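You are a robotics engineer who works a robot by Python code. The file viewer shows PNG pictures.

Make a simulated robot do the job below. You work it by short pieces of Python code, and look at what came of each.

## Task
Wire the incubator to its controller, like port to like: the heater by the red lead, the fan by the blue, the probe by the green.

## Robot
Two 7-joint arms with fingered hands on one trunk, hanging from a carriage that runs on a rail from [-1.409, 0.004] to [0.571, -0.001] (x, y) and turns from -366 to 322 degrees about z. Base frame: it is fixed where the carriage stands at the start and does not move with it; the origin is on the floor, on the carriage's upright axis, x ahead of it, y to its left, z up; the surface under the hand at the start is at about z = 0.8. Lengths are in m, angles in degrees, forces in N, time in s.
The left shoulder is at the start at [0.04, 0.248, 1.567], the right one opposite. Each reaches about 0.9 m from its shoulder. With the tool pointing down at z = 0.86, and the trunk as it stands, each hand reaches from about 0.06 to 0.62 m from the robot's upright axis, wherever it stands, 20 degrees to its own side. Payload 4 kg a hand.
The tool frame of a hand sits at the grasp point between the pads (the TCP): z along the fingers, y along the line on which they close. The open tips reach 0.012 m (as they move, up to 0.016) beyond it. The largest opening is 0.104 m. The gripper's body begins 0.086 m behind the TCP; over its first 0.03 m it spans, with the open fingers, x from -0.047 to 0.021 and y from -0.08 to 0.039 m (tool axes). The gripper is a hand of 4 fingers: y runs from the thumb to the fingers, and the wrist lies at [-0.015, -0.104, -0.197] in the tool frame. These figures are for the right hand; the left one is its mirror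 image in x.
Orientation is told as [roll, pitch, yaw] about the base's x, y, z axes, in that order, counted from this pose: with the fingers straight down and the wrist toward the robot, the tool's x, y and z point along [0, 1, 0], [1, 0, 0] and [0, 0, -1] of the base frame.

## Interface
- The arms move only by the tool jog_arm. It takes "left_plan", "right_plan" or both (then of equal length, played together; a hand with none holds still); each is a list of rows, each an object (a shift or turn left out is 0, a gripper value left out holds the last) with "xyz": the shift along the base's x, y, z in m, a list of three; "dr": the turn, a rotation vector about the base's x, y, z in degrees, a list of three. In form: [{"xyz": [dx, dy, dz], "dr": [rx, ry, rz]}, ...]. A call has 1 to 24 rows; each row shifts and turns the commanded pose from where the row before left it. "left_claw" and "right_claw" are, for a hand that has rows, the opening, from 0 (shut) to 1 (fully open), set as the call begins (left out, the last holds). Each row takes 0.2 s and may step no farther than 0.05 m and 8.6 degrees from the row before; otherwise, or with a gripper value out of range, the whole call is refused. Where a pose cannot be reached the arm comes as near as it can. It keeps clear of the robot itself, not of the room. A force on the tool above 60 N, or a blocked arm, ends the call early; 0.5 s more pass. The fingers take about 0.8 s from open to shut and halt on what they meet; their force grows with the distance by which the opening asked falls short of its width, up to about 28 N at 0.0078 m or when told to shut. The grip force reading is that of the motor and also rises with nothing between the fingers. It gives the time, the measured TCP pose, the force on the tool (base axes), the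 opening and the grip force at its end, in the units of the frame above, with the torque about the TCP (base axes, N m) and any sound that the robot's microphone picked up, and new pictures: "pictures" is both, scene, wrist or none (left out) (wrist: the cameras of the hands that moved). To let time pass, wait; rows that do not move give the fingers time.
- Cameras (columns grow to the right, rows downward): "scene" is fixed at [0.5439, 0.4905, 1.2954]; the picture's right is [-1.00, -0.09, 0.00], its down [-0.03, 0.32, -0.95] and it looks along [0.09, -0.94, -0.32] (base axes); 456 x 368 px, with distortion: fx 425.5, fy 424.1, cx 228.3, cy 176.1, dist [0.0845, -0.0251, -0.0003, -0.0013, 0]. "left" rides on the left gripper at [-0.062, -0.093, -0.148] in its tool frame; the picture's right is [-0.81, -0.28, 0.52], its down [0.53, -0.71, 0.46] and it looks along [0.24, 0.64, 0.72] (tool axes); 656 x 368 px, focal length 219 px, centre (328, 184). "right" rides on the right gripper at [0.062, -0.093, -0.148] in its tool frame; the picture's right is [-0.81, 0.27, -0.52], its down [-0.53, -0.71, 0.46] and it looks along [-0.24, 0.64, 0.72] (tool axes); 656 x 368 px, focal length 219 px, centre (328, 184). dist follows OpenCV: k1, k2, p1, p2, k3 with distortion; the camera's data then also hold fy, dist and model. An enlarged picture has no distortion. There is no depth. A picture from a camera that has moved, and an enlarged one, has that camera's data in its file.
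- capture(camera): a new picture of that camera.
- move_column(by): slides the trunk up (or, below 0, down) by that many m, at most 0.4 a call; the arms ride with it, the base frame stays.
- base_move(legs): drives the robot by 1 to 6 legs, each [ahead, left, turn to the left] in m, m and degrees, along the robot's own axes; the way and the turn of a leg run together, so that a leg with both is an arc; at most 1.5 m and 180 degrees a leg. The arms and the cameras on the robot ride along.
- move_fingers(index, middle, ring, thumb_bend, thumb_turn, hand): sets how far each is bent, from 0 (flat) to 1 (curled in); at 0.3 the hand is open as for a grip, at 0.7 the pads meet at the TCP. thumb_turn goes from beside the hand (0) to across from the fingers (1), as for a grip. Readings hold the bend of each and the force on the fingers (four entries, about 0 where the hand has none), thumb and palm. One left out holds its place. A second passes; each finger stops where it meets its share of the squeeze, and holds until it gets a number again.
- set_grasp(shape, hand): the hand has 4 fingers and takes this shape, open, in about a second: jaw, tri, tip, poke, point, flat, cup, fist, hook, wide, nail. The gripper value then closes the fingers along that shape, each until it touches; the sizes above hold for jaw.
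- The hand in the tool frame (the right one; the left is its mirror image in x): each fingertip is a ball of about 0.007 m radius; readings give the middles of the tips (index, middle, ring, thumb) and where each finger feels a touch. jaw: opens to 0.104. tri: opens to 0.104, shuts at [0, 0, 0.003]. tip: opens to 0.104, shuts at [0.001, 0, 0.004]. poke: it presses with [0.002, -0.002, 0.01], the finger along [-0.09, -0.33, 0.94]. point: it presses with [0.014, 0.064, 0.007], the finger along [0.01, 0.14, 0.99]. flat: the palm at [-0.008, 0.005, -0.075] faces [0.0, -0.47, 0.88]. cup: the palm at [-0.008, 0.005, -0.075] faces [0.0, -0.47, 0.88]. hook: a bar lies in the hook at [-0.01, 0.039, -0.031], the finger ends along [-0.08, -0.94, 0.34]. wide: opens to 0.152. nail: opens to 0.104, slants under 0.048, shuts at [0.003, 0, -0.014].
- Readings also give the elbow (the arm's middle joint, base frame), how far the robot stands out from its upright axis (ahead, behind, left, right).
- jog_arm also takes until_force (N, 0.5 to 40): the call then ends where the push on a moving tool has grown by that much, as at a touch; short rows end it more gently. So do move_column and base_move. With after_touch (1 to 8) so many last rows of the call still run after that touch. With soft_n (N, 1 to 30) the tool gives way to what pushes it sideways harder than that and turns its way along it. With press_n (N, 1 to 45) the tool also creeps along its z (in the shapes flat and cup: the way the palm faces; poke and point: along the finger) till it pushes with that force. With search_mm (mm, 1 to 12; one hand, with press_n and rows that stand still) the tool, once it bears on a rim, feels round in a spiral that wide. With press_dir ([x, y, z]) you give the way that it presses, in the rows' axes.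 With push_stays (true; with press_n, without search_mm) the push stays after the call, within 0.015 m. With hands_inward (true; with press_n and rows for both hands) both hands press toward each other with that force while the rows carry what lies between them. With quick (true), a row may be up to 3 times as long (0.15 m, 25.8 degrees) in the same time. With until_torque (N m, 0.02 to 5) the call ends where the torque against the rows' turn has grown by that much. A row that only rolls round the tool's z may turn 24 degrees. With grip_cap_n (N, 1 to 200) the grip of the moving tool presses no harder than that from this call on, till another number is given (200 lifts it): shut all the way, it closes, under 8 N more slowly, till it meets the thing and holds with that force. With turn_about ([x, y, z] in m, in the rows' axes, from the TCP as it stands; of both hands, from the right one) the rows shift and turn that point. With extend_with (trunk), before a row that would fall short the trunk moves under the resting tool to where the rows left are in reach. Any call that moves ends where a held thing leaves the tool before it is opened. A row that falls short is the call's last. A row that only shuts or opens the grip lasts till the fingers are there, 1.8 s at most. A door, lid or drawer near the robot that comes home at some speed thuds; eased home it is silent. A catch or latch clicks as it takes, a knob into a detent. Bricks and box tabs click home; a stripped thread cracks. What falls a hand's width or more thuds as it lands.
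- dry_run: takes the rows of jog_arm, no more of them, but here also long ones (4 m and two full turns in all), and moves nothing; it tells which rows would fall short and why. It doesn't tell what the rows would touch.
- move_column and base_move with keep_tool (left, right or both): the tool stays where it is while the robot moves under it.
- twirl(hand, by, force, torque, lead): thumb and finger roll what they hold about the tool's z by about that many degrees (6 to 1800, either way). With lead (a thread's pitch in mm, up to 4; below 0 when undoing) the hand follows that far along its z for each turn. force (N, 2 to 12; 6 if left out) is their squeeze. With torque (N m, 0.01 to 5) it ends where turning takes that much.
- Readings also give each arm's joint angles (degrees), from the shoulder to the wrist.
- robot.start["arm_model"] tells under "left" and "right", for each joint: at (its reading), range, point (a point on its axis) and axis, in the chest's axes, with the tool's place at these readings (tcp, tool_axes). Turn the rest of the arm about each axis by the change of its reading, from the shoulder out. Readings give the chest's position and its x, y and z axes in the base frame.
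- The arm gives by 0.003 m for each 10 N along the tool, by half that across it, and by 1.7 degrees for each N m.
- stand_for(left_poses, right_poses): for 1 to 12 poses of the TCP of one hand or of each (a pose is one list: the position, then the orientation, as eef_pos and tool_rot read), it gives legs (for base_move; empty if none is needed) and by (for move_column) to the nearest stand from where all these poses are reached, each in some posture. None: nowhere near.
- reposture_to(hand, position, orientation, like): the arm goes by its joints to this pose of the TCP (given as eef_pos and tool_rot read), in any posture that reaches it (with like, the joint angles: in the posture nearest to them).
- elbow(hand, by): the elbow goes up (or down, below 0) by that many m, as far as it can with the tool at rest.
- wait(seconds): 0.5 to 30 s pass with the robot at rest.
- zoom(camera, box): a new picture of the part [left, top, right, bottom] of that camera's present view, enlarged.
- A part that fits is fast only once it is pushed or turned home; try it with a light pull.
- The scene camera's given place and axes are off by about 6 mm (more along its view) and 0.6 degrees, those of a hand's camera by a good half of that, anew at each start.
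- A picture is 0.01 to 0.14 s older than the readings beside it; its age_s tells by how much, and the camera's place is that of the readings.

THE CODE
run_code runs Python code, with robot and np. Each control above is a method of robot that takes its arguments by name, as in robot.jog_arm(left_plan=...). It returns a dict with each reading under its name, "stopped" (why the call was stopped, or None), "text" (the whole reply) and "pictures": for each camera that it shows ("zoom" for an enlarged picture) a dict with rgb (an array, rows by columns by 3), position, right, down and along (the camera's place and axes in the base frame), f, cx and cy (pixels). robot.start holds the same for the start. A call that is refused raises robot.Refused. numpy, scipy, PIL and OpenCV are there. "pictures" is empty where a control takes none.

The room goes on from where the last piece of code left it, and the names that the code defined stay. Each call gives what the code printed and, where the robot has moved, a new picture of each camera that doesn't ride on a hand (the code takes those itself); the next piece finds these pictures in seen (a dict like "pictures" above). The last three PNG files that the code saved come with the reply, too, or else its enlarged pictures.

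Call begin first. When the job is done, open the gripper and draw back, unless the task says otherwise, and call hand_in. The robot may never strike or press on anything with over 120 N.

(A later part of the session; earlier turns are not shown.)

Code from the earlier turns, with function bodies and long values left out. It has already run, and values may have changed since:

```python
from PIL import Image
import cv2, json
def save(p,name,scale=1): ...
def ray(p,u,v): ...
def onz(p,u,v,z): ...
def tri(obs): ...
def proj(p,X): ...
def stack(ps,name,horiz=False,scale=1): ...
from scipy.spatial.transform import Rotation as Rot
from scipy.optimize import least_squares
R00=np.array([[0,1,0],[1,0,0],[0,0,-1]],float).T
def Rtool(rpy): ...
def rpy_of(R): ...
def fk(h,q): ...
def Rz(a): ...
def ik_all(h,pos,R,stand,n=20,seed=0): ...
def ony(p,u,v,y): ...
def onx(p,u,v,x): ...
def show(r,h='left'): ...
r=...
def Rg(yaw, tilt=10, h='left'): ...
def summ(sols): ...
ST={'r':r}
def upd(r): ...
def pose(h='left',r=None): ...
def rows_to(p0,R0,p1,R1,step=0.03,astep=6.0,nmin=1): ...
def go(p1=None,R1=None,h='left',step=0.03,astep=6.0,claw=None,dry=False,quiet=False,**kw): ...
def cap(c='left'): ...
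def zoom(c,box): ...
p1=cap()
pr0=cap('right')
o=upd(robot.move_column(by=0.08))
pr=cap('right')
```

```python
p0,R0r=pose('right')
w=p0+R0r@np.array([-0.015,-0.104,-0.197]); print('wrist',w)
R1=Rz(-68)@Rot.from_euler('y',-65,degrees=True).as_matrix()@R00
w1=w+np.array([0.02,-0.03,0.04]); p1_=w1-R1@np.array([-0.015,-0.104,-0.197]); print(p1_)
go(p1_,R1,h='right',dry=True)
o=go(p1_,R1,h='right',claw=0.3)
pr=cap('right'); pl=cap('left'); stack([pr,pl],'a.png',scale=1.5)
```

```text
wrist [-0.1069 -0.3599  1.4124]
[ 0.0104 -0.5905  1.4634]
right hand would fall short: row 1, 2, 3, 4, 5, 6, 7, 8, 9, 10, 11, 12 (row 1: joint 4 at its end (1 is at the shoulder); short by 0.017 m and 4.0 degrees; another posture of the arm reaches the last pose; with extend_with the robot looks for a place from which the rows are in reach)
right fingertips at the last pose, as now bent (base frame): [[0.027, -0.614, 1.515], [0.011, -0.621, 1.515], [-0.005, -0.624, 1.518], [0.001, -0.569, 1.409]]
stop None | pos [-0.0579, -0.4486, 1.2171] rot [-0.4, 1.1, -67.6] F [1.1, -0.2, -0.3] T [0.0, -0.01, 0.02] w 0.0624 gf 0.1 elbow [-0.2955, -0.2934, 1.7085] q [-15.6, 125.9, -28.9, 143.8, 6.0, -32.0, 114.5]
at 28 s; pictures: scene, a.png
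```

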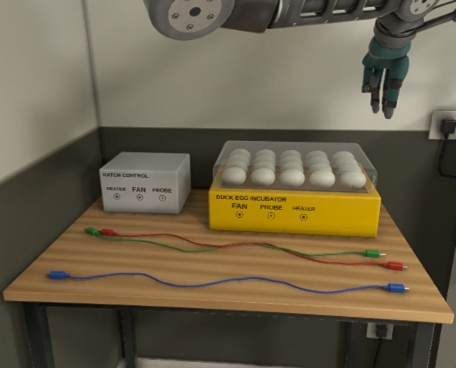

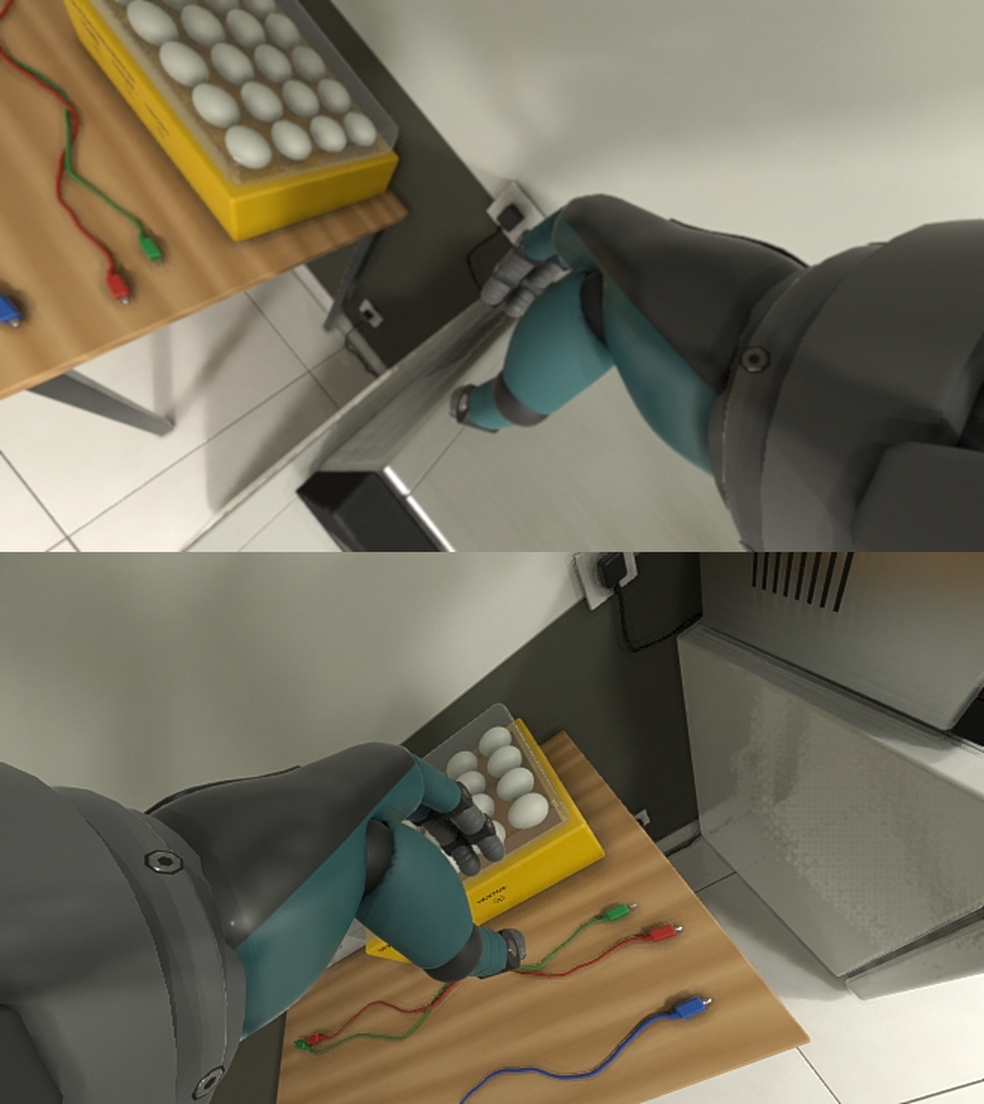

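```python
def gos(p1=None,R1=None,h='left',**kw):
    p0,R0=pose(h)
    if p1 is None: p1=p0
    if R1 is None: R1=R0
    rr=rows_to(p0,R0,p1,R1,0.03,6)
    if len(rr)>24: rr=rows_to(p0,R0,p1,R1,9,999,24)
    t=robot.dry_run(**{h+'_plan':rr})['text']
    if 'every row is in reach' not in t:
        print(t); raise RuntimeError('not in reach')
    return go(p1,R1,h,**kw)
p0,R0r=pose('right')
gos(p0+np.array([0.03,-0.07,0.02]),h='right')
p0,R0r=pose('right')
w=p0+R0r@np.array([-0.015,-0.104,-0.197]); print('wrist',w)
for pit in (30,60):
    R1=Rz(-68)@Rot.from_euler('y',-pit,degrees=True).as_matrix()@R00
    gos(w-R1@np.array([-0.015,-0.104,-0.197]),R1,h='right')
pr=cap('right'); save(pr,'a.png',1.5)
```

```text
stop None | pos [-0.0284, -0.519, 1.2372] rot [-0.3, 1.1, -67.5] F [-1.2, 0.1, -0.1] T [-0.02, 0.0, 0.01] w 0.0296 gf 0.0 elbow [-0.2512, -0.3282, 1.7274] q [-25.4, 133.2, -12.2, 133.8, 20.4, -25.3, 112.8]
wrist [-0.0796 -0.4318  1.4362]
stop None | pos [0.0025, -0.603, 1.3149] rot [0.2, -30.5, -68.2] F [0.1, 0.8, 0.3] T [0.02, 0.03, -0.02] w 0.0295 gf 0.0 elbow [-0.341, -0.2875, 1.6248] q [-14.9, 108.0, -13.2, 133.4, -9.4, -40.7, 114.5]
stop None | pos [0.019, -0.6305, 1.4296] rot [0.0, -59.7, -68.1] F [0.6, 0.1, -1.0] T [-0.02, -0.03, -0.01] w 0.0295 gf 0.1 elbow [-0.3567, -0.2708, 1.5843] q [-1.4, 100.0, -21.7, 134.5, -38.9, -52.3, 126.7]
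at 33 s; pictures: scene, a.png
```

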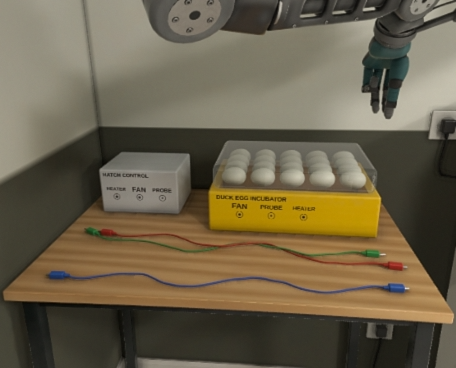

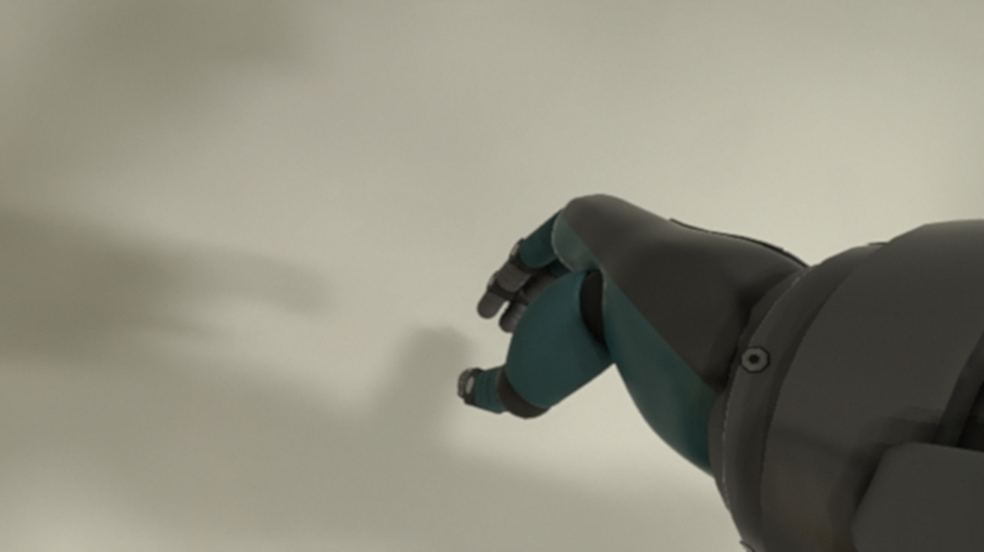

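```python
def base_to(x,hd):
    r=ST['r']; x0=r['chest position'][0]; h0=np.degrees(np.arctan2(r['chest axes'][0][1],r['chest axes'][0][0]))
    legs=[]; dx=x-x0
    if abs(dx)>0.005: legs.append([float(dx*np.cos(np.radians(h0))),float(-dx*np.sin(np.radians(h0))),0])
    if abs(hd-h0)>1: legs.append([0,0,float(hd-h0)])
    o=upd(robot.base_move(legs=legs)); print(o['stopped'],o['chest position'],o['robot x, y, heading'],'R',o['right_eef_pos'],o['right_elbow']); show(o); return o
base_to(0.20,-78)
o=upd(robot.move_column(by=-0.14,until_force=8)); show(o); show(o,'right'); print(o['chest position'])
for nm,pos,yaw in [('pickG',(0.299,-0.396,0.82),-90),('pickR',(0.262,-0.349,0.82),-90),('pickB',(0.284,-0.259,0.82),-90),('insH',(0.446,-0.468,0.858),0),('insF',(0.606,-0.468,0.858),0)]:
    print(nm); go(pos,Rg(yaw),dry=True)
```

```text
None [0.2006, -0.0008, 1.5391] [0.198, -0.0015, -78.1] R [-0.027, -0.6029, 1.4302] [-0.345, -0.1888, 1.5843]
stop None | pos [0.3279, -0.3452, 1.1513] rot [0.0, 0.1, -99.1] F [0.5, -0.7, -0.5] T [0.0, 0.01, -0.02] w 0.0419 gf 0.0 elbow [0.6823, -0.1051, 1.3437] q [38.5, 43.8, -78.6, 132.0, 13.2, -77.0, 64.1]
stop None | pos [0.3283, -0.3441, 1.0116] rot [0.0, 0.1, -99.1] F [0.3, 0.3, -0.3] T [0.0, -0.01, 0.01] w 0.0419 gf 0.0 elbow [0.6851, -0.1046, 1.2048] q [38.3, 43.8, -78.6, 131.8, 13.0, -76.8, 64.1]
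stop None | pos [-0.0267, -0.603, 1.2898] rot [-0.2, -59.7, -76.9] F [-0.3, 0.3, 0.3] T [0.01, 0.01, 0.0] w 0.0295 gf 0.1 elbow [-0.3415, -0.1881, 1.4436] q [-1.8, 99.9, -21.5, 134.5, -39.2, -52.3, 126.6]
[0.2009, -0.0013, 1.4011]
pickG
every row is in reach
left fingertips at the last pose, as now bent (base frame): [[0.289, -0.424, 0.816], [0.307, -0.424, 0.813], [0.333, -0.389, 0.87], [0.298, -0.368, 0.816]]
pickR
every row is in reach
left fingertips at the last pose, as now bent (base frame): [[0.252, -0.377, 0.816], [0.27, -0.377, 0.813], [0.296, -0.342, 0.87], [0.261, -0.321, 0.816]]
pickB
every row is in reach
left fingertips at the last pose, as now bent (base frame): [[0.275, -0.288, 0.816], [0.293, -0.288, 0.813], [0.319, -0.253, 0.869], [0.284, -0.232, 0.816]]
insH
every row is in reach
left fingertips at the last pose, as now bent (base frame): [[0.474, -0.478, 0.855], [0.474, -0.46, 0.852], [0.439, -0.434, 0.908], [0.418, -0.469, 0.855]]
insF
every row is in reach
left fingertips at the last pose, as now bent (base frame): [[0.633, -0.478, 0.855], [0.633, -0.46, 0.852], [0.598, -0.434, 0.908], [0.577, -0.469, 0.855]]
at 44 s; pictures: scene
```

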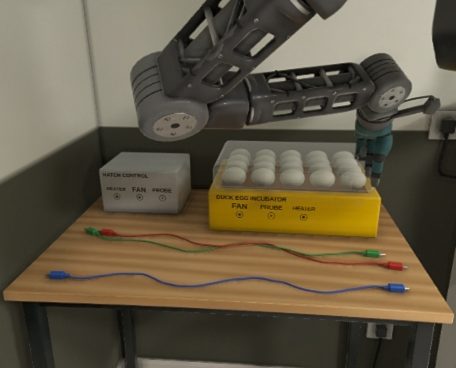

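```python
PORT={'iF':np.array([0.6058,-0.4865,0.8585]),'iP':np.array([0.5259,-0.486,0.8585]),'iH':np.array([0.446,-0.4855,0.8585]),
      'cH':np.array([0.953,-0.582,0.8585]),'cF':np.array([0.8887,-0.580,0.8585]),'cP':np.array([0.8248,-0.578,0.8585])}
def zat(c,full,X,half=None):
    u,v=proj(full,X); H,W=full['rgb'].shape[:2]
    hw=W/12 if half is None else half; hh=hw*H/W
    if not(5<u<W-5 and 5<v<H-5) or (np.array(X)-full['position'])@full['along']<0: return None
    u=np.clip(u,hw,W-hw); v=np.clip(v,hh,H-hh)
    return zoom(c,[u-hw,v-hh,u+hw,v+hh])
VIEWS=[]
def view(names,c='left'):
    f=cap(c); d={'full':f,'r':ST['r'],'z':{},'c':c}
    for n in names:
        z=zat(c,f,PORT[n])
        if z is not None: d['z'][n]=z
    VIEWS.append(d); return d
sv=view(list(PORT),'scene')
for pos,yaw,t in [((0.42,-0.32,0.98),-45,10),((0.48,-0.36,0.93),0,10),((0.58,-0.38,0.90),0,10)]:
    gos(pos,Rg(yaw,t)); view(list(PORT))
stack([v['full'] for v in VIEWS[1:]],'a.png')
stack([VIEWS[-1]['z'][k] for k in VIEWS[-1]['z']][:3],'b.png')
```

```text
stop None | pos [0.421, -0.321, 0.9789] rot [-9.9, 0.1, -44.8] F [0.0, -0.8, 0.2] T [0.0, 0.0, 0.02] w 0.0419 gf 0.0 elbow [0.684, -0.0338, 1.1766] q [20.6, 47.4, -68.7, 132.9, -2.5, -95.6, 108.2]
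stop None | pos [0.4793, -0.3575, 0.9306] rot [-9.8, -0.2, 0.1] F [0.1, -0.3, 0.8] T [-0.01, 0.01, -0.01] w 0.0419 gf 0.1 elbow [0.6224, -0.0586, 1.1284] q [17.6, 32.2, -57.1, 111.5, -1.6, -113.0, 132.5]
stop None | pos [0.5804, -0.3825, 0.8977] rot [-10.3, 0.2, 0.1] F [-0.3, 0.2, 0.1] T [0.02, -0.02, 0.0] w 0.0419 gf 0.1 elbow [0.6646, -0.0426, 1.1594] q [17.8, 41.5, -52.4, 104.2, 4.3, -97.7, 129.4]
at 50 s; pictures: scene, a.png, b.png
```

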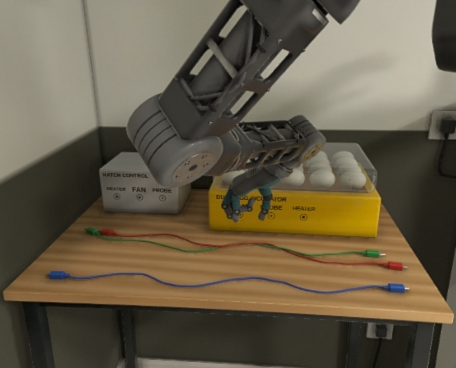

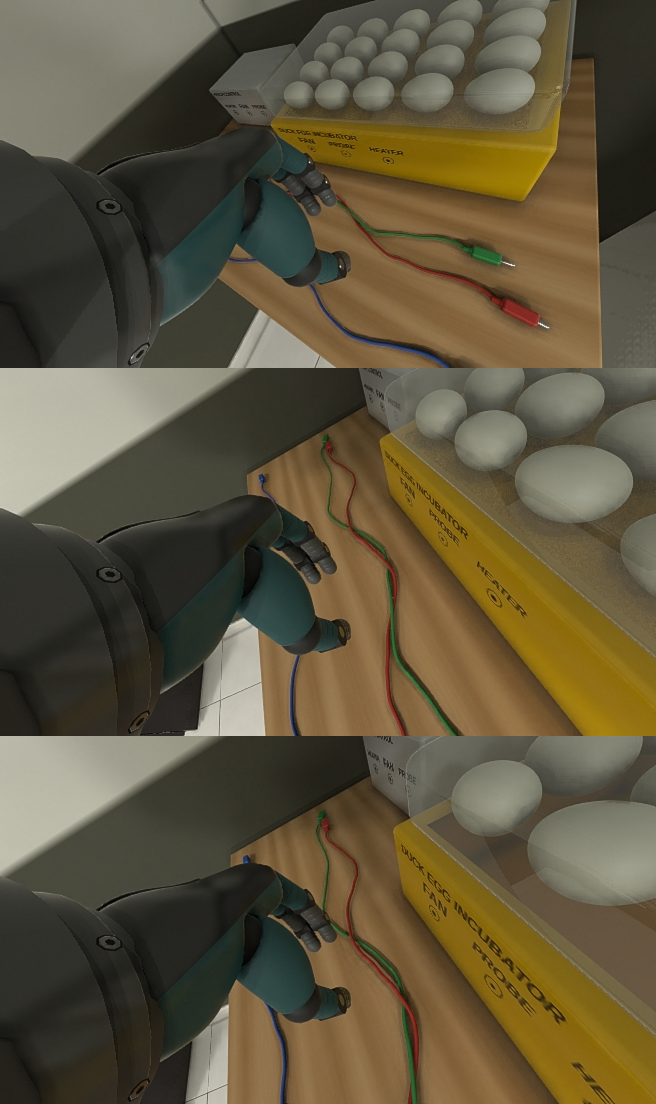

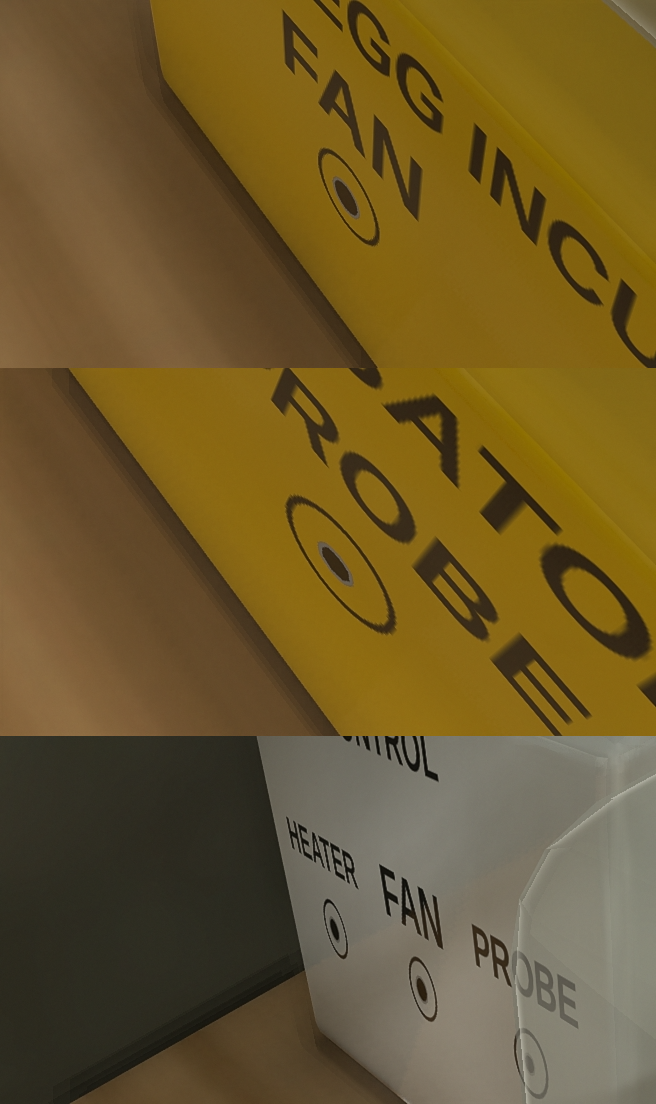

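```python
for pos,yaw,t in [((0.62,-0.33,0.92),-30,10),((0.58,-0.33,0.93),-70,10),((0.44,-0.33,0.91),-60,20),((0.34,-0.36,0.92),-70,10)]:
    gos(pos,Rg(yaw,t)); view(list(PORT))
from scipy.ndimage import map_coordinates,gaussian_filter
def projN(p,X):
    q=np.array(X)-p['position']; z=q@p['along']
    return np.c_[p['cx']+p['f']*(q@p['right'])/z,p['cy']+p['f']*(q@p['down'])/z]
th=np.linspace(0,2*np.pi,48,endpoint=False)
def ringfit(z,X,rad=0.0088,win=45):
    g=gaussian_filter(np.asarray(z['rgb'],float).mean(2),0.8); g=np.log(g+5)
    c=projN(z,[X])[0]
    def ring(r): return projN(z,X+np.c_[r*np.cos(th),0*th,r*np.sin(th)])
    def sc(dx,dy,r):
        v=[]
        for rr in (r,r*0.75,r*1.25):
            P=ring(rr)+[dx,dy]; v.append(map_coordinates(g,[P[:,1],P[:,0]],order=1,mode='nearest'))
        return np.mean(np.minimum(v[1],v[2])-v[0])
    P=[ring(rad*k) for k in (1,0.75,1.25)]
    dx,dy=np.meshgrid(np.arange(-win,win+1,1.0),np.arange(-win,win+1,1.0))
    v=[map_coordinates(g,[p[:,1][:,None,None]+dy,p[:,0][:,None,None]+dx],order=1,mode='nearest') for p in P]
    s=np.mean(np.clip(np.minimum(v[1],v[2])-v[0],-0.3,0.4),0); i=np.unravel_index(s.argmax(),s.shape)
    from scipy.optimize import minimize
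    m=minimize(lambda a:-sc(a[0],a[1],rad*(1+a[2]*0.02)),[dx[i],dy[i],0],method='Nelder-Mead',options={'initial_simplex':np.array([dx[i],dy[i],0])+np.vstack([np.zeros(3),np.eye(3)])})
    return c+m.x[:2],-m.fun,rad*(1+m.x[2]*0.02)
OBS=[];tiles=[]
for vi,v in enumerate(VIEWS):
    for n,z in v['z'].items():
        uv,s,rd=ringfit(z,PORT[n]); print(vi,n,uv.round(1),round(s,2),round(rd,4),(uv-projN(z,[PORT[n]])[0]).round(1))
        im=np.pad(np.array(z['rgb']),((60,60),(60,60),(0,0))).copy(); u,w_=int(round(uv[0]))+60,int(round(uv[1]))+60
        cv2.drawMarker(im,(u,w_),(255,0,0),cv2.MARKER_CROSS,6); t=im[max(w_-60,0):w_+60,max(u-60,0):u+60].copy(); t=cv2.resize(t,(120,120)); cv2.putText(t,f'{vi}{n}',(2,12),0,0.45,(0,255,255),1); tiles.append(t)
        OBS.append((vi,n,uv,s))
while len(tiles)%10: tiles.append(np.zeros((120,120,3),'uint8'))
Image.fromarray(np.vstack([np.hstack(tiles[i:i+10]) for i in range(0,len(tiles),10)])).save('a.png')
save(VIEWS[-1]['full'],'b.png',2)
```

```text
stop None | pos [0.6209, -0.3302, 0.9224] rot [-9.9, 0.2, -30.3] F [-0.5, 0.0, -0.2] T [0.04, 0.0, 0.01] w 0.0419 gf 0.0 elbow [0.7411, 0.0302, 1.2547] q [9.9, 66.6, -52.9, 120.0, 6.3, -72.2, 115.7]
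stop None | pos [0.5794, -0.3297, 0.9296] rot [-9.8, -0.2, -70.1] F [0.0, -0.5, -0.7] T [0.03, -0.02, -0.02] w 0.0419 gf 0.1 elbow [0.7586, 0.0384, 1.2981] q [11.8, 75.2, -57.1, 121.6, 8.9, -42.3, 87.8]
stop None | pos [0.4394, -0.3285, 0.9103] rot [-20.0, -0.1, -59.6] F [0.0, 0.6, 0.5] T [0.04, -0.01, 0.02] w 0.0419 gf 0.0 elbow [0.7055, 0.0288, 1.1968] q [6.1, 55.6, -59.6, 124.0, -9.1, -58.4, 104.0]
stop None | pos [0.3397, -0.3591, 0.9196] rot [-10.2, 0.3, -70.3] F [0.2, 0.2, -0.4] T [-0.03, -0.03, 0.01] w 0.0419 gf 0.1 elbow [0.6413, -0.0456, 1.1423] q [17.6, 37.0, -67.9, 118.6, -5.3, -74.3, 85.8]
0 iF [226.6 184. ] 0.65 0.0084 [-1.3 -2.4]
0 iP [225.4 183.9] 0.68 0.0085 [-3.  -2.3]
0 iH [223.1 184.1] 0.7 0.0085 [-5.5 -2.1]
0 cH [225.5 187.6] 0.79 0.0083 [-0.8  1.6]
0 cF [226.1 186. ] 0.84 0.0084 [-0.9 -0.1]
0 cP [227.7 184.1] 0.8 0.0083 [ 0.3 -1.9]
1 iF [336.6 192.1] 0.5 0.0083 [8.8 8.1]
1 iP [333.  195.7] 0.64 0.0084 [ 5.1 11.8]
1 iH [328.1 200.3] 0.75 0.0083 [-0.1 16.3]
1 cH [332.3 189.7] 0.43 0.0082 [4.5 5.9]
1 cF [334.2 188.8] 0.45 0.0083 [6.1 4.8]
1 cP [335.9 187.1] 0.52 0.0082 [8.  3.4]
2 iF [347.7 202.5] 0.44 0.0084 [19.6 18.7]
2 iP [345.4 206.2] 0.59 0.0085 [17.1 22.1]
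2 iH [339.7 208.9] 0.72 0.0084 [11.4 24.8]
2 cH [334.6 184.5] 0.47 0.0083 [ 6.7 13. ]
2 cF [338.6 195.7] 0.54 0.0083 [10.5 11.9]
2 cP [343.6 194.8] 0.19 0.0083 [15.4 10.9]
3 iF [347.6 196.7] 0.56 0.0084 [19.7 12.7]
3 iP [338.8 196. ] 0.66 0.0084 [10.6 11.9]
3 cH [335.2 192.9] 0.62 0.0082 [7.  8.9]
3 cF [338.9 191.4] 0.73 0.0083 [11.   7.5]
3 cP [344.6 190.3] 0.3 0.0083 [16.5  6.4]
4 iF [328.9 193. ] 1.0 0.0083 [0.7 8.8]
4 iP [313.  195.2] 1.03 0.0083 [-15.2  11.4]
4 cH [331.  194.2] 0.74 0.0082 [ 3.  10.4]
4 cF [332.3 192.6] 0.83 0.0082 [4.2 8.7]
4 cP [334.  190.7] 0.96 0.0082 [6.  6.7]
5 iF [326.  200.8] 0.93 0.0083 [-2.  16.8]
5 iP [320.3 207.1] 1.01 0.0084 [-7.8 23.2]
5 iH [313.5 215.2] 1.02 0.0084 [-14.7  31.1]
5 cH [331.8 168.1] -0.0 0.0086 [  4.  -15.8]
5 cF [323.  165.7] 0.01 0.013 [ -5.  -18.1]
5 cP [282.5 209.3] -0.01 0.0082 [-45.5  25.3]
6 iF [324.2 231.2] 0.0 0.0079 [-3.8 47.3]
6 iP [328.7 201. ] 0.97 0.0084 [ 0.8 17.1]
6 iH [323.  205.4] 1.01 0.0084 [-5.1 21.5]
6 cH [333.  195.5] 0.78 0.0083 [ 5.1 11.5]
6 cF [334.4 193.9] 0.78 0.0083 [ 6.6 10.2]
6 cP [335.9 192.3] 0.82 0.0083 [8.2 8.5]
7 iF [333.5 205.7] -0.0 0.0087 [ 5.7 21.7]
7 iP [363.2 144.7] -0.0 0.0091 [ 35.4 -39.3]
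7 iH [344.  191.2] 0.06 0.0087 [16.1  7.1]
7 cH [366.9 183.7] -0.0 0.0092 [39.2 -0.3]
7 cF [340.4 225.6] 0.0 0.0087 [12.4 41.5]
7 cP [292.6 212.6] 0.0 0.0087 [-35.3  28.7]
at 56 s; pictures: scene, a.png, b.png
```

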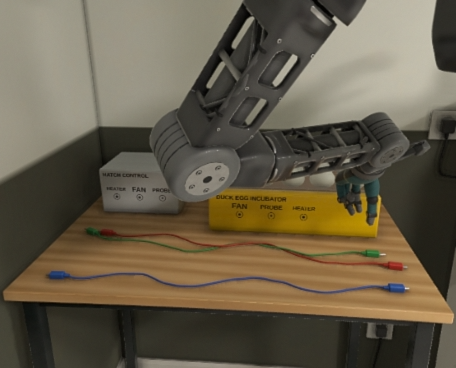

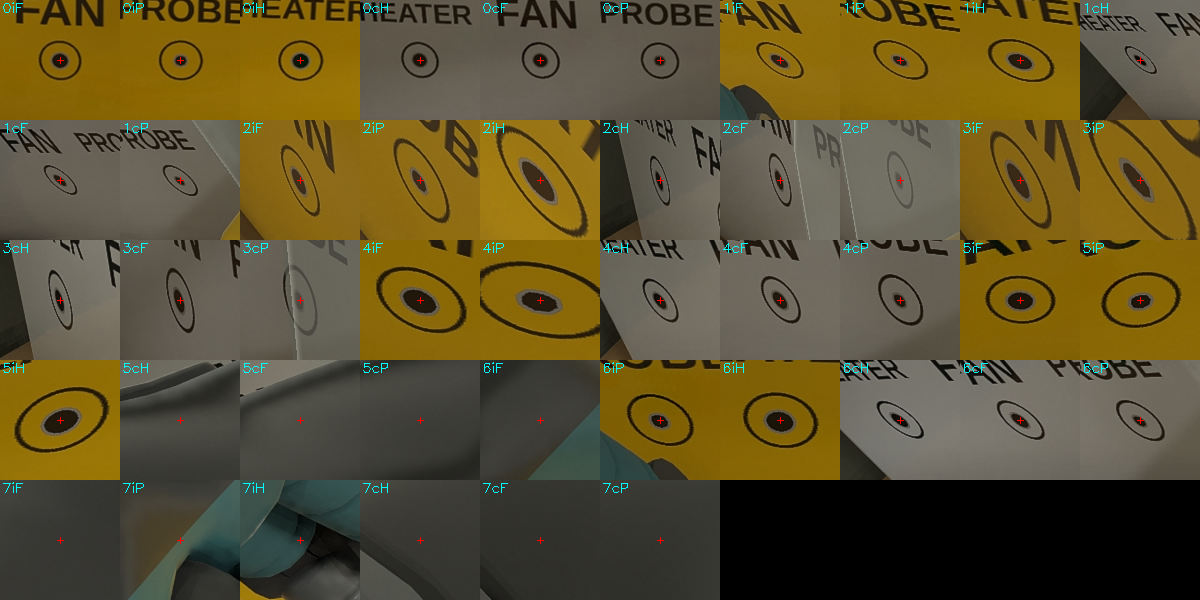

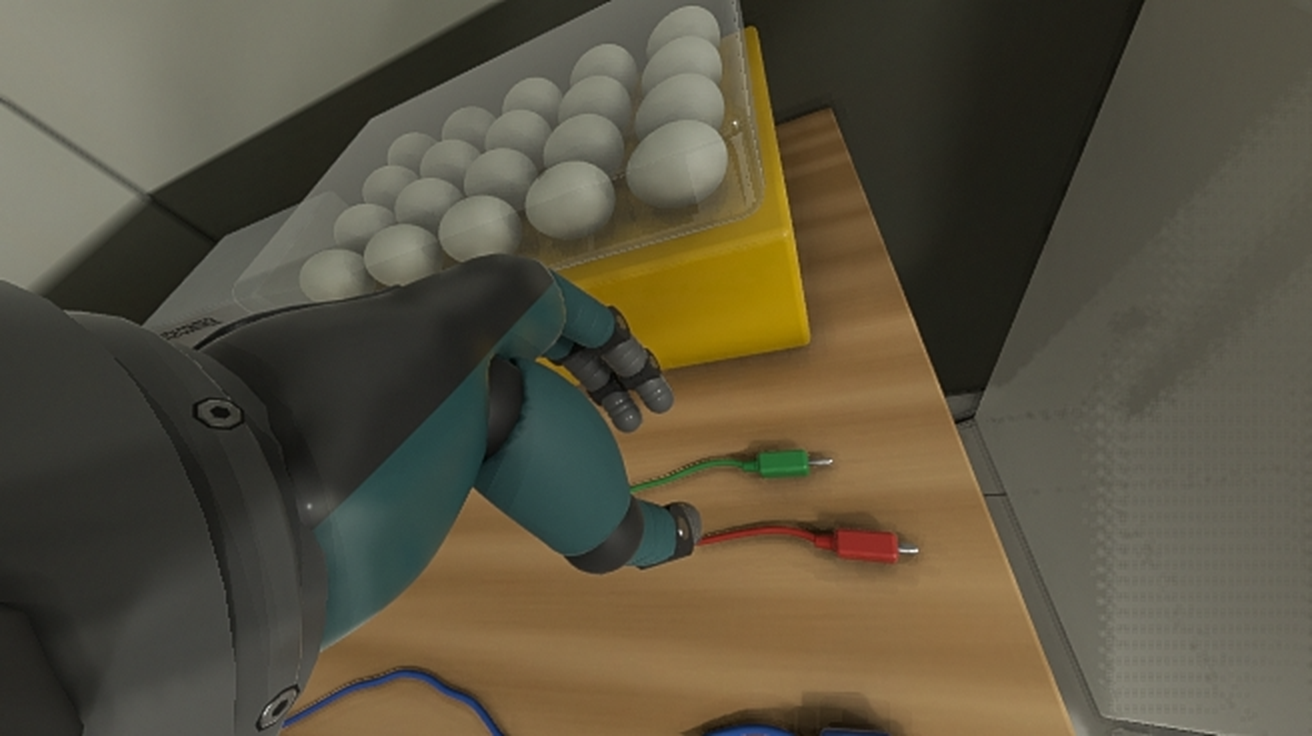

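```python
CAL={'left':np.zeros(6),'scene':np.zeros(6),'right':np.zeros(6)}
def corr(p,c,a=None,e=None):
    a=CAL[c] if a is None else a
    M=np.c_[p['right'],p['down'],p['along']]; U,_,Vt=np.linalg.svd(M); M=U@Vt
    pos=p['position']+M@a[:3]; M2=M@Rot.from_rotvec(a[3:]).as_matrix()
    if e is not None: pos=pos+e[:3]; M2=Rot.from_rotvec(e[3:]).as_matrix()@M2
    q=dict(p); q.update(position=pos,right=M2[:,0],down=M2[:,1],along=M2[:,2]); return q
def bundle():
    names=list(PORT); good=[o for o in OBS if o[3]>0.25]; nv=len(VIEWS)
    def res(x):
        al,as_=x[:6],x[6:12]; P=x[12:30].reshape(6,3); E=x[30:].reshape(nv,6); out=[]
        for vi,n,uv,s in good:
            v=VIEWS[vi]; z=corr(v['z'][n],v['c'],al if v['c']=='left' else as_,E[vi] if v['c']=='left' else None)
            out+=list((projN(z,[P[names.index(n)]])[0]-uv)/0.7)
        out+=list(al[:3]/0.003)+list(al[3:]/0.006)+list(as_[:3]/0.007)+list(as_[3:]/0.01)
        out+=list((E[:,:3]/0.0007).ravel())+list((E[:,3:]/0.0025).ravel())
        return np.array(out)
    x0=np.r_[CAL['left'],CAL['scene'],np.array([PORT[n] for n in names]).ravel(),np.zeros(6*nv)]
    s=least_squares(res,x0,x_scale=1e-3); x=s.x
    sd=np.sqrt(np.diag(np.linalg.inv(s.jac.T@s.jac)))
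    print('rms',np.sqrt(np.mean(s.fun[:2*len(good)]**2))*0.7); print('left',x[:6],sd[:6]); print('scene',x[6:12],sd[6:12])
    for i,n in enumerate(names): PORT[n]=x[12+3*i:15+3*i]; print(n,PORT[n],sd[12+3*i:15+3*i])
    print(x[30:].reshape(nv,6))
    CAL['left']=x[:6]; CAL['scene']=x[6:12]
bundle()
f=cap(); zg=zat('left',f,[0.299,-0.396,0.815]); zr=zat('left',f,[0.262,-0.349,0.815]); stack([zg,zr],'a.png',scale=1.5)
fs=cap('scene'); sg=zat('scene',fs,[0.299,-0.396,0.815]); sr=zat('scene',fs,[0.262,-0.349,0.815]); stack([sg,sr],'b.png',True,scale=1.5)
```

```text
rms 0.12091025362967889
left [ 0.0015 -0.0026  0.0015  0.0025 -0.001   0.0011] [0.0013 0.0018 0.002  0.0029 0.0033 0.0033]
scene [-0.0006  0.0015 -0.0072 -0.0018 -0.0001  0.0079] [0.0052 0.0054 0.004  0.0051 0.0049 0.0033]
iF [ 0.6079 -0.4924  0.8521] [0.0011 0.0012 0.003 ]
iP [ 0.5277 -0.4908  0.8518] [0.0011 0.0011 0.003 ]
iH [ 0.4476 -0.4892  0.8515] [0.0012 0.0012 0.003 ]
cH [ 0.959  -0.5879  0.8535] [0.0027 0.0027 0.0037]
cF [ 0.8943 -0.5871  0.8532] [0.0023 0.0025 0.0036]
cP [ 0.8293 -0.5861  0.8532] [0.002  0.0023 0.0035]
[[-0.     -0.     -0.      0.      0.     -0.    ]
 [ 0.      0.      0.0003 -0.      0.0012  0.0014]
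 [ 0.0008 -0.      0.      0.0003 -0.001  -0.0015]
 [-0.0002 -0.0003 -0.0002 -0.0004  0.001   0.0004]
 [-0.0005  0.0006  0.0001  0.0005 -0.001  -0.0007]
 [ 0.     -0.0005  0.     -0.0015  0.0001  0.0004]
 [-0.0001  0.0001 -0.0003  0.0008 -0.0004 -0.0003]
 [ 0.      0.      0.      0.      0.      0.    ]]
at 56 s; pictures: a.png, b.png
```

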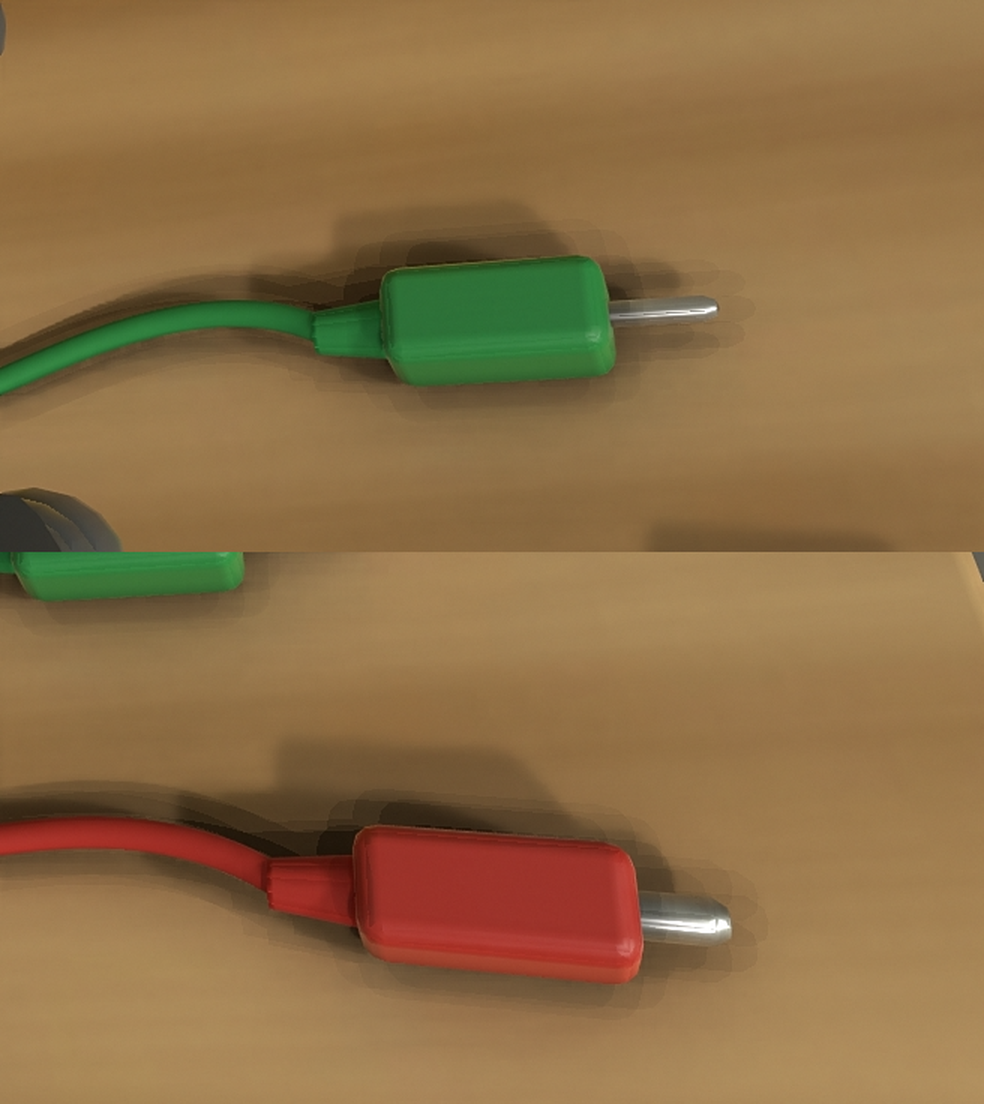

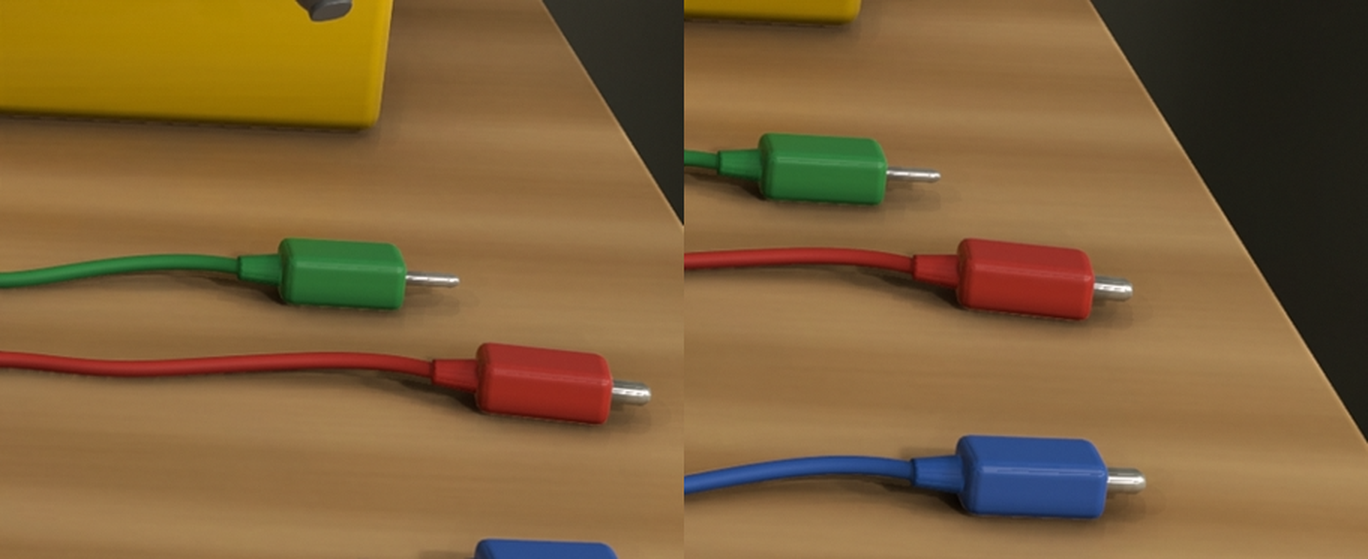

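```python
def T(*obs,s=1.5): return tri([(corr(p,c),u/s,v/s) for p,c,u,v in obs])
gt,e1=T((zg,'left',717,308),(sg,'scene',458,282)); gr,e2=T((zg,'left',316,333),(sg,'scene',239,268))
rt,e3=T((zr,'left',730,921-552),(sr,'scene',1132-684,290)); rr_,e4=T((zr,'left',269,884-552),(sr,'scene',915-684,268))
print(gt,e1,gr,e2,np.linalg.norm(gt-gr)); print(rt,e3,rr_,e4,np.linalg.norm(rt-rr_))
def plugpts(tip,ax,dims,up=np.array([0,0,1.])):
    pin,L,W,H,tail=dims; ax=ax/np.linalg.norm(ax); s=np.cross(up,ax); s/=np.linalg.norm(s); u=np.cross(ax,s)
    f=tip-ax*pin; P=[f-ax*L*i+s*W/2*j+u*H/2*k for i in(0,1) for j in(-1,1) for k in(-1,1)]
    return np.array(P+[tip,f,f-ax*L,f-ax*(L+tail)])
def drawplug(p,c,P,scale=1.5,col=(255,255,0),im=None):
    if im is None: im=cv2.resize(np.array(p['rgb']),None,fx=scale,fy=scale,interpolation=cv2.INTER_CUBIC)
    uv=((projN(corr(p,c),P)+0.0)*scale).round().astype(int)
    for i,j in [(0,1),(1,3),(3,2),(2,0),(4,5),(5,7),(7,6),(6,4),(0,4),(1,5),(2,6),(3,7),(8,9),(10,11)]: cv2.line(im,tuple(map(int,uv[i])),tuple(map(int,uv[j])),col,1)
    return im
DG=(0.014,0.030,0.014,0.014,0.010); DR=(0.010,0.032,0.014,0.014,0.011)
stack([drawplug(zg,'left',plugpts(gt,gt-gr,DG)),drawplug(zr,'left',plugpts(rt,rt-rr_,DR))],'a.png')
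stack([drawplug(sg,'scene',plugpts(gt,gt-gr,DG)),drawplug(sr,'scene',plugpts(rt,rt-rr_,DR))],'b.png',True)
```

```text
[ 0.2701 -0.3945  0.8081] [0.0, 0.0] [ 0.3237 -0.3967  0.8087] [0.0002, 0.0002] 0.053632006377526596
[ 0.2382 -0.3426  0.8083] [0.0001, 0.0001] [ 0.287  -0.349   0.8083] [0.0001, 0.0001] 0.049197883148523525
at 56 s; pictures: a.png, b.png
```

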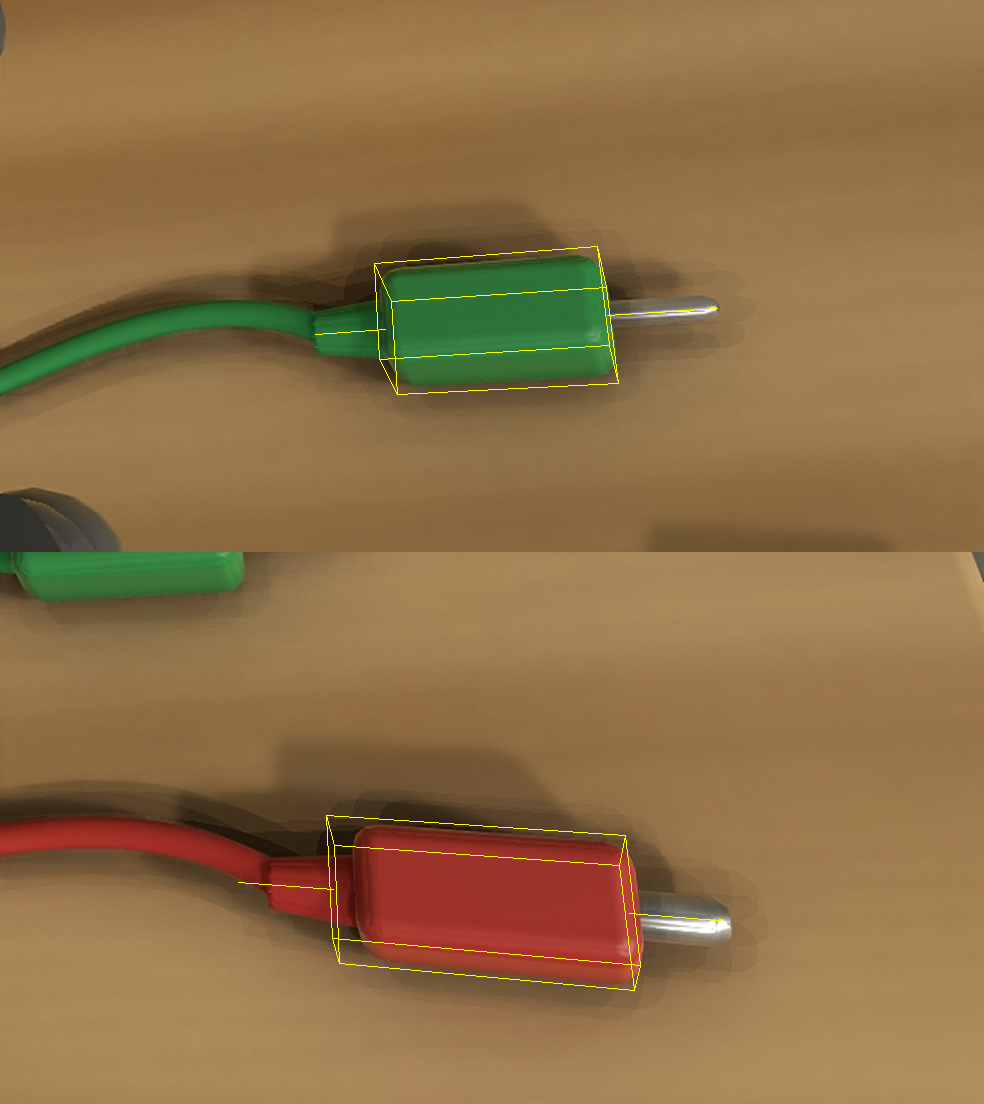

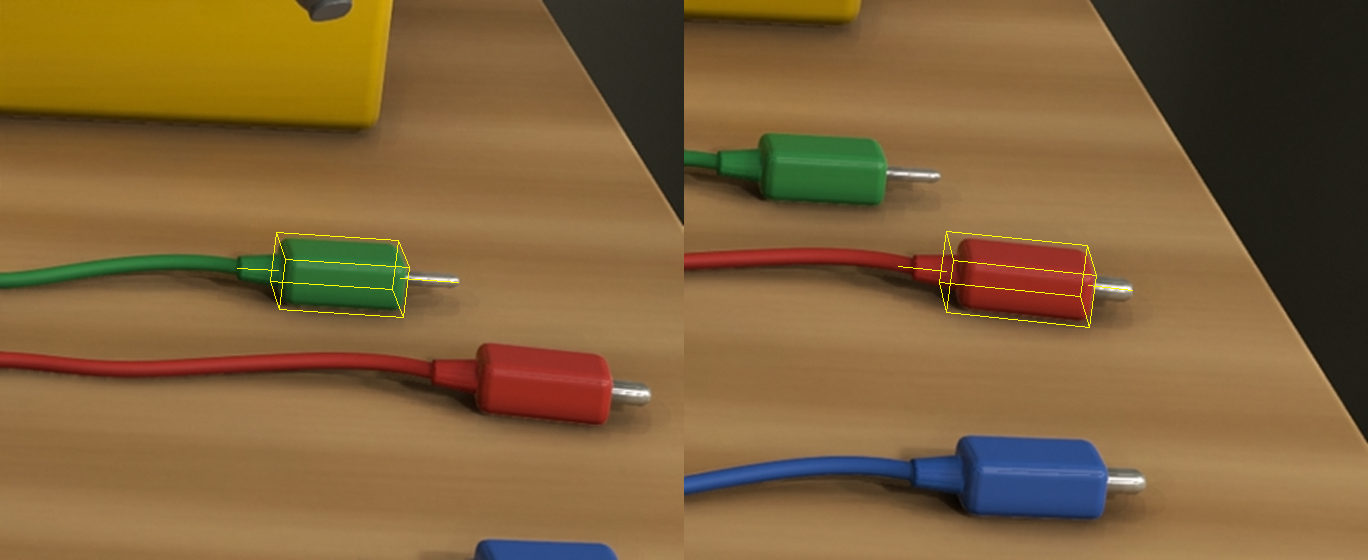

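```python
DG=(0.014,0.030,0.013,0.013,0.010); DR=(0.0095,0.030,0.013,0.013,0.010)
def grasp_pose(tip,rear,dims,back=0.002):
    ax=tip-rear; ax[2]=0; ax/=np.linalg.norm(ax); yaw=np.degrees(np.arctan2(ax[1],ax[0]))+90; yaw=(yaw+180)%360-180
    return tip-ax*(dims[0]+dims[1]/2+back),yaw
gp,gy=grasp_pose(gt,gr,DG); print(gp,gy)
gos([gp[0],gp[1],0.85],Rg(gy,0),claw=0.28)
o=upd(robot.wait(seconds=0.5)); print(o['left_fingertips'],o['left_grip_width'])
fs=cap('scene'); z=zoom('scene',[330,130,450,270]); zc=corr(z,'scene')
im=cv2.resize(np.array(z['rgb']),None,fx=2.5,fy=2.5,interpolation=cv2.INTER_CUBIC)
p0,R0=pose()
for xx in(-0.0175,):
  for yy,col in((0.0,(255,0,0)),(0.04,(0,0,255)),(-0.04,(0,255,0))):
    uv=(projN(zc,[p0+R0@np.array([xx,yy,zz]) for zz in np.arange(0,-0.161,-0.02)])*2.5).astype(int)
    for q in uv: cv2.circle(im,tuple(map(int,q)),2,col,-1)
Image.fromarray(im).save('a.png')
f=cap(); save(f,'b.png',2)
```

```text
[ 0.3011 -0.3957  0.8081] -92.35026765377575
stop None | pos [0.3025, -0.3972, 0.8513] rot [0.1, -0.1, -92.4] F [1.2, 0.4, -0.5] T [0.0, -0.01, 0.01] w 0.0278 gf 0.0 elbow [0.6018, -0.0994, 1.1308] q [26.4, 27.9, -76.7, 99.7, -1.9, -61.9, 67.3]
[[-0.0086, 0.0219, 0.0045], [0.0093, 0.0219, 0.0045], [0.0249, -0.0069, -0.0548], [-0.0002, -0.0225, 0.003]] 0.0278
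at 58 s; pictures: scene, a.png, b.png
```

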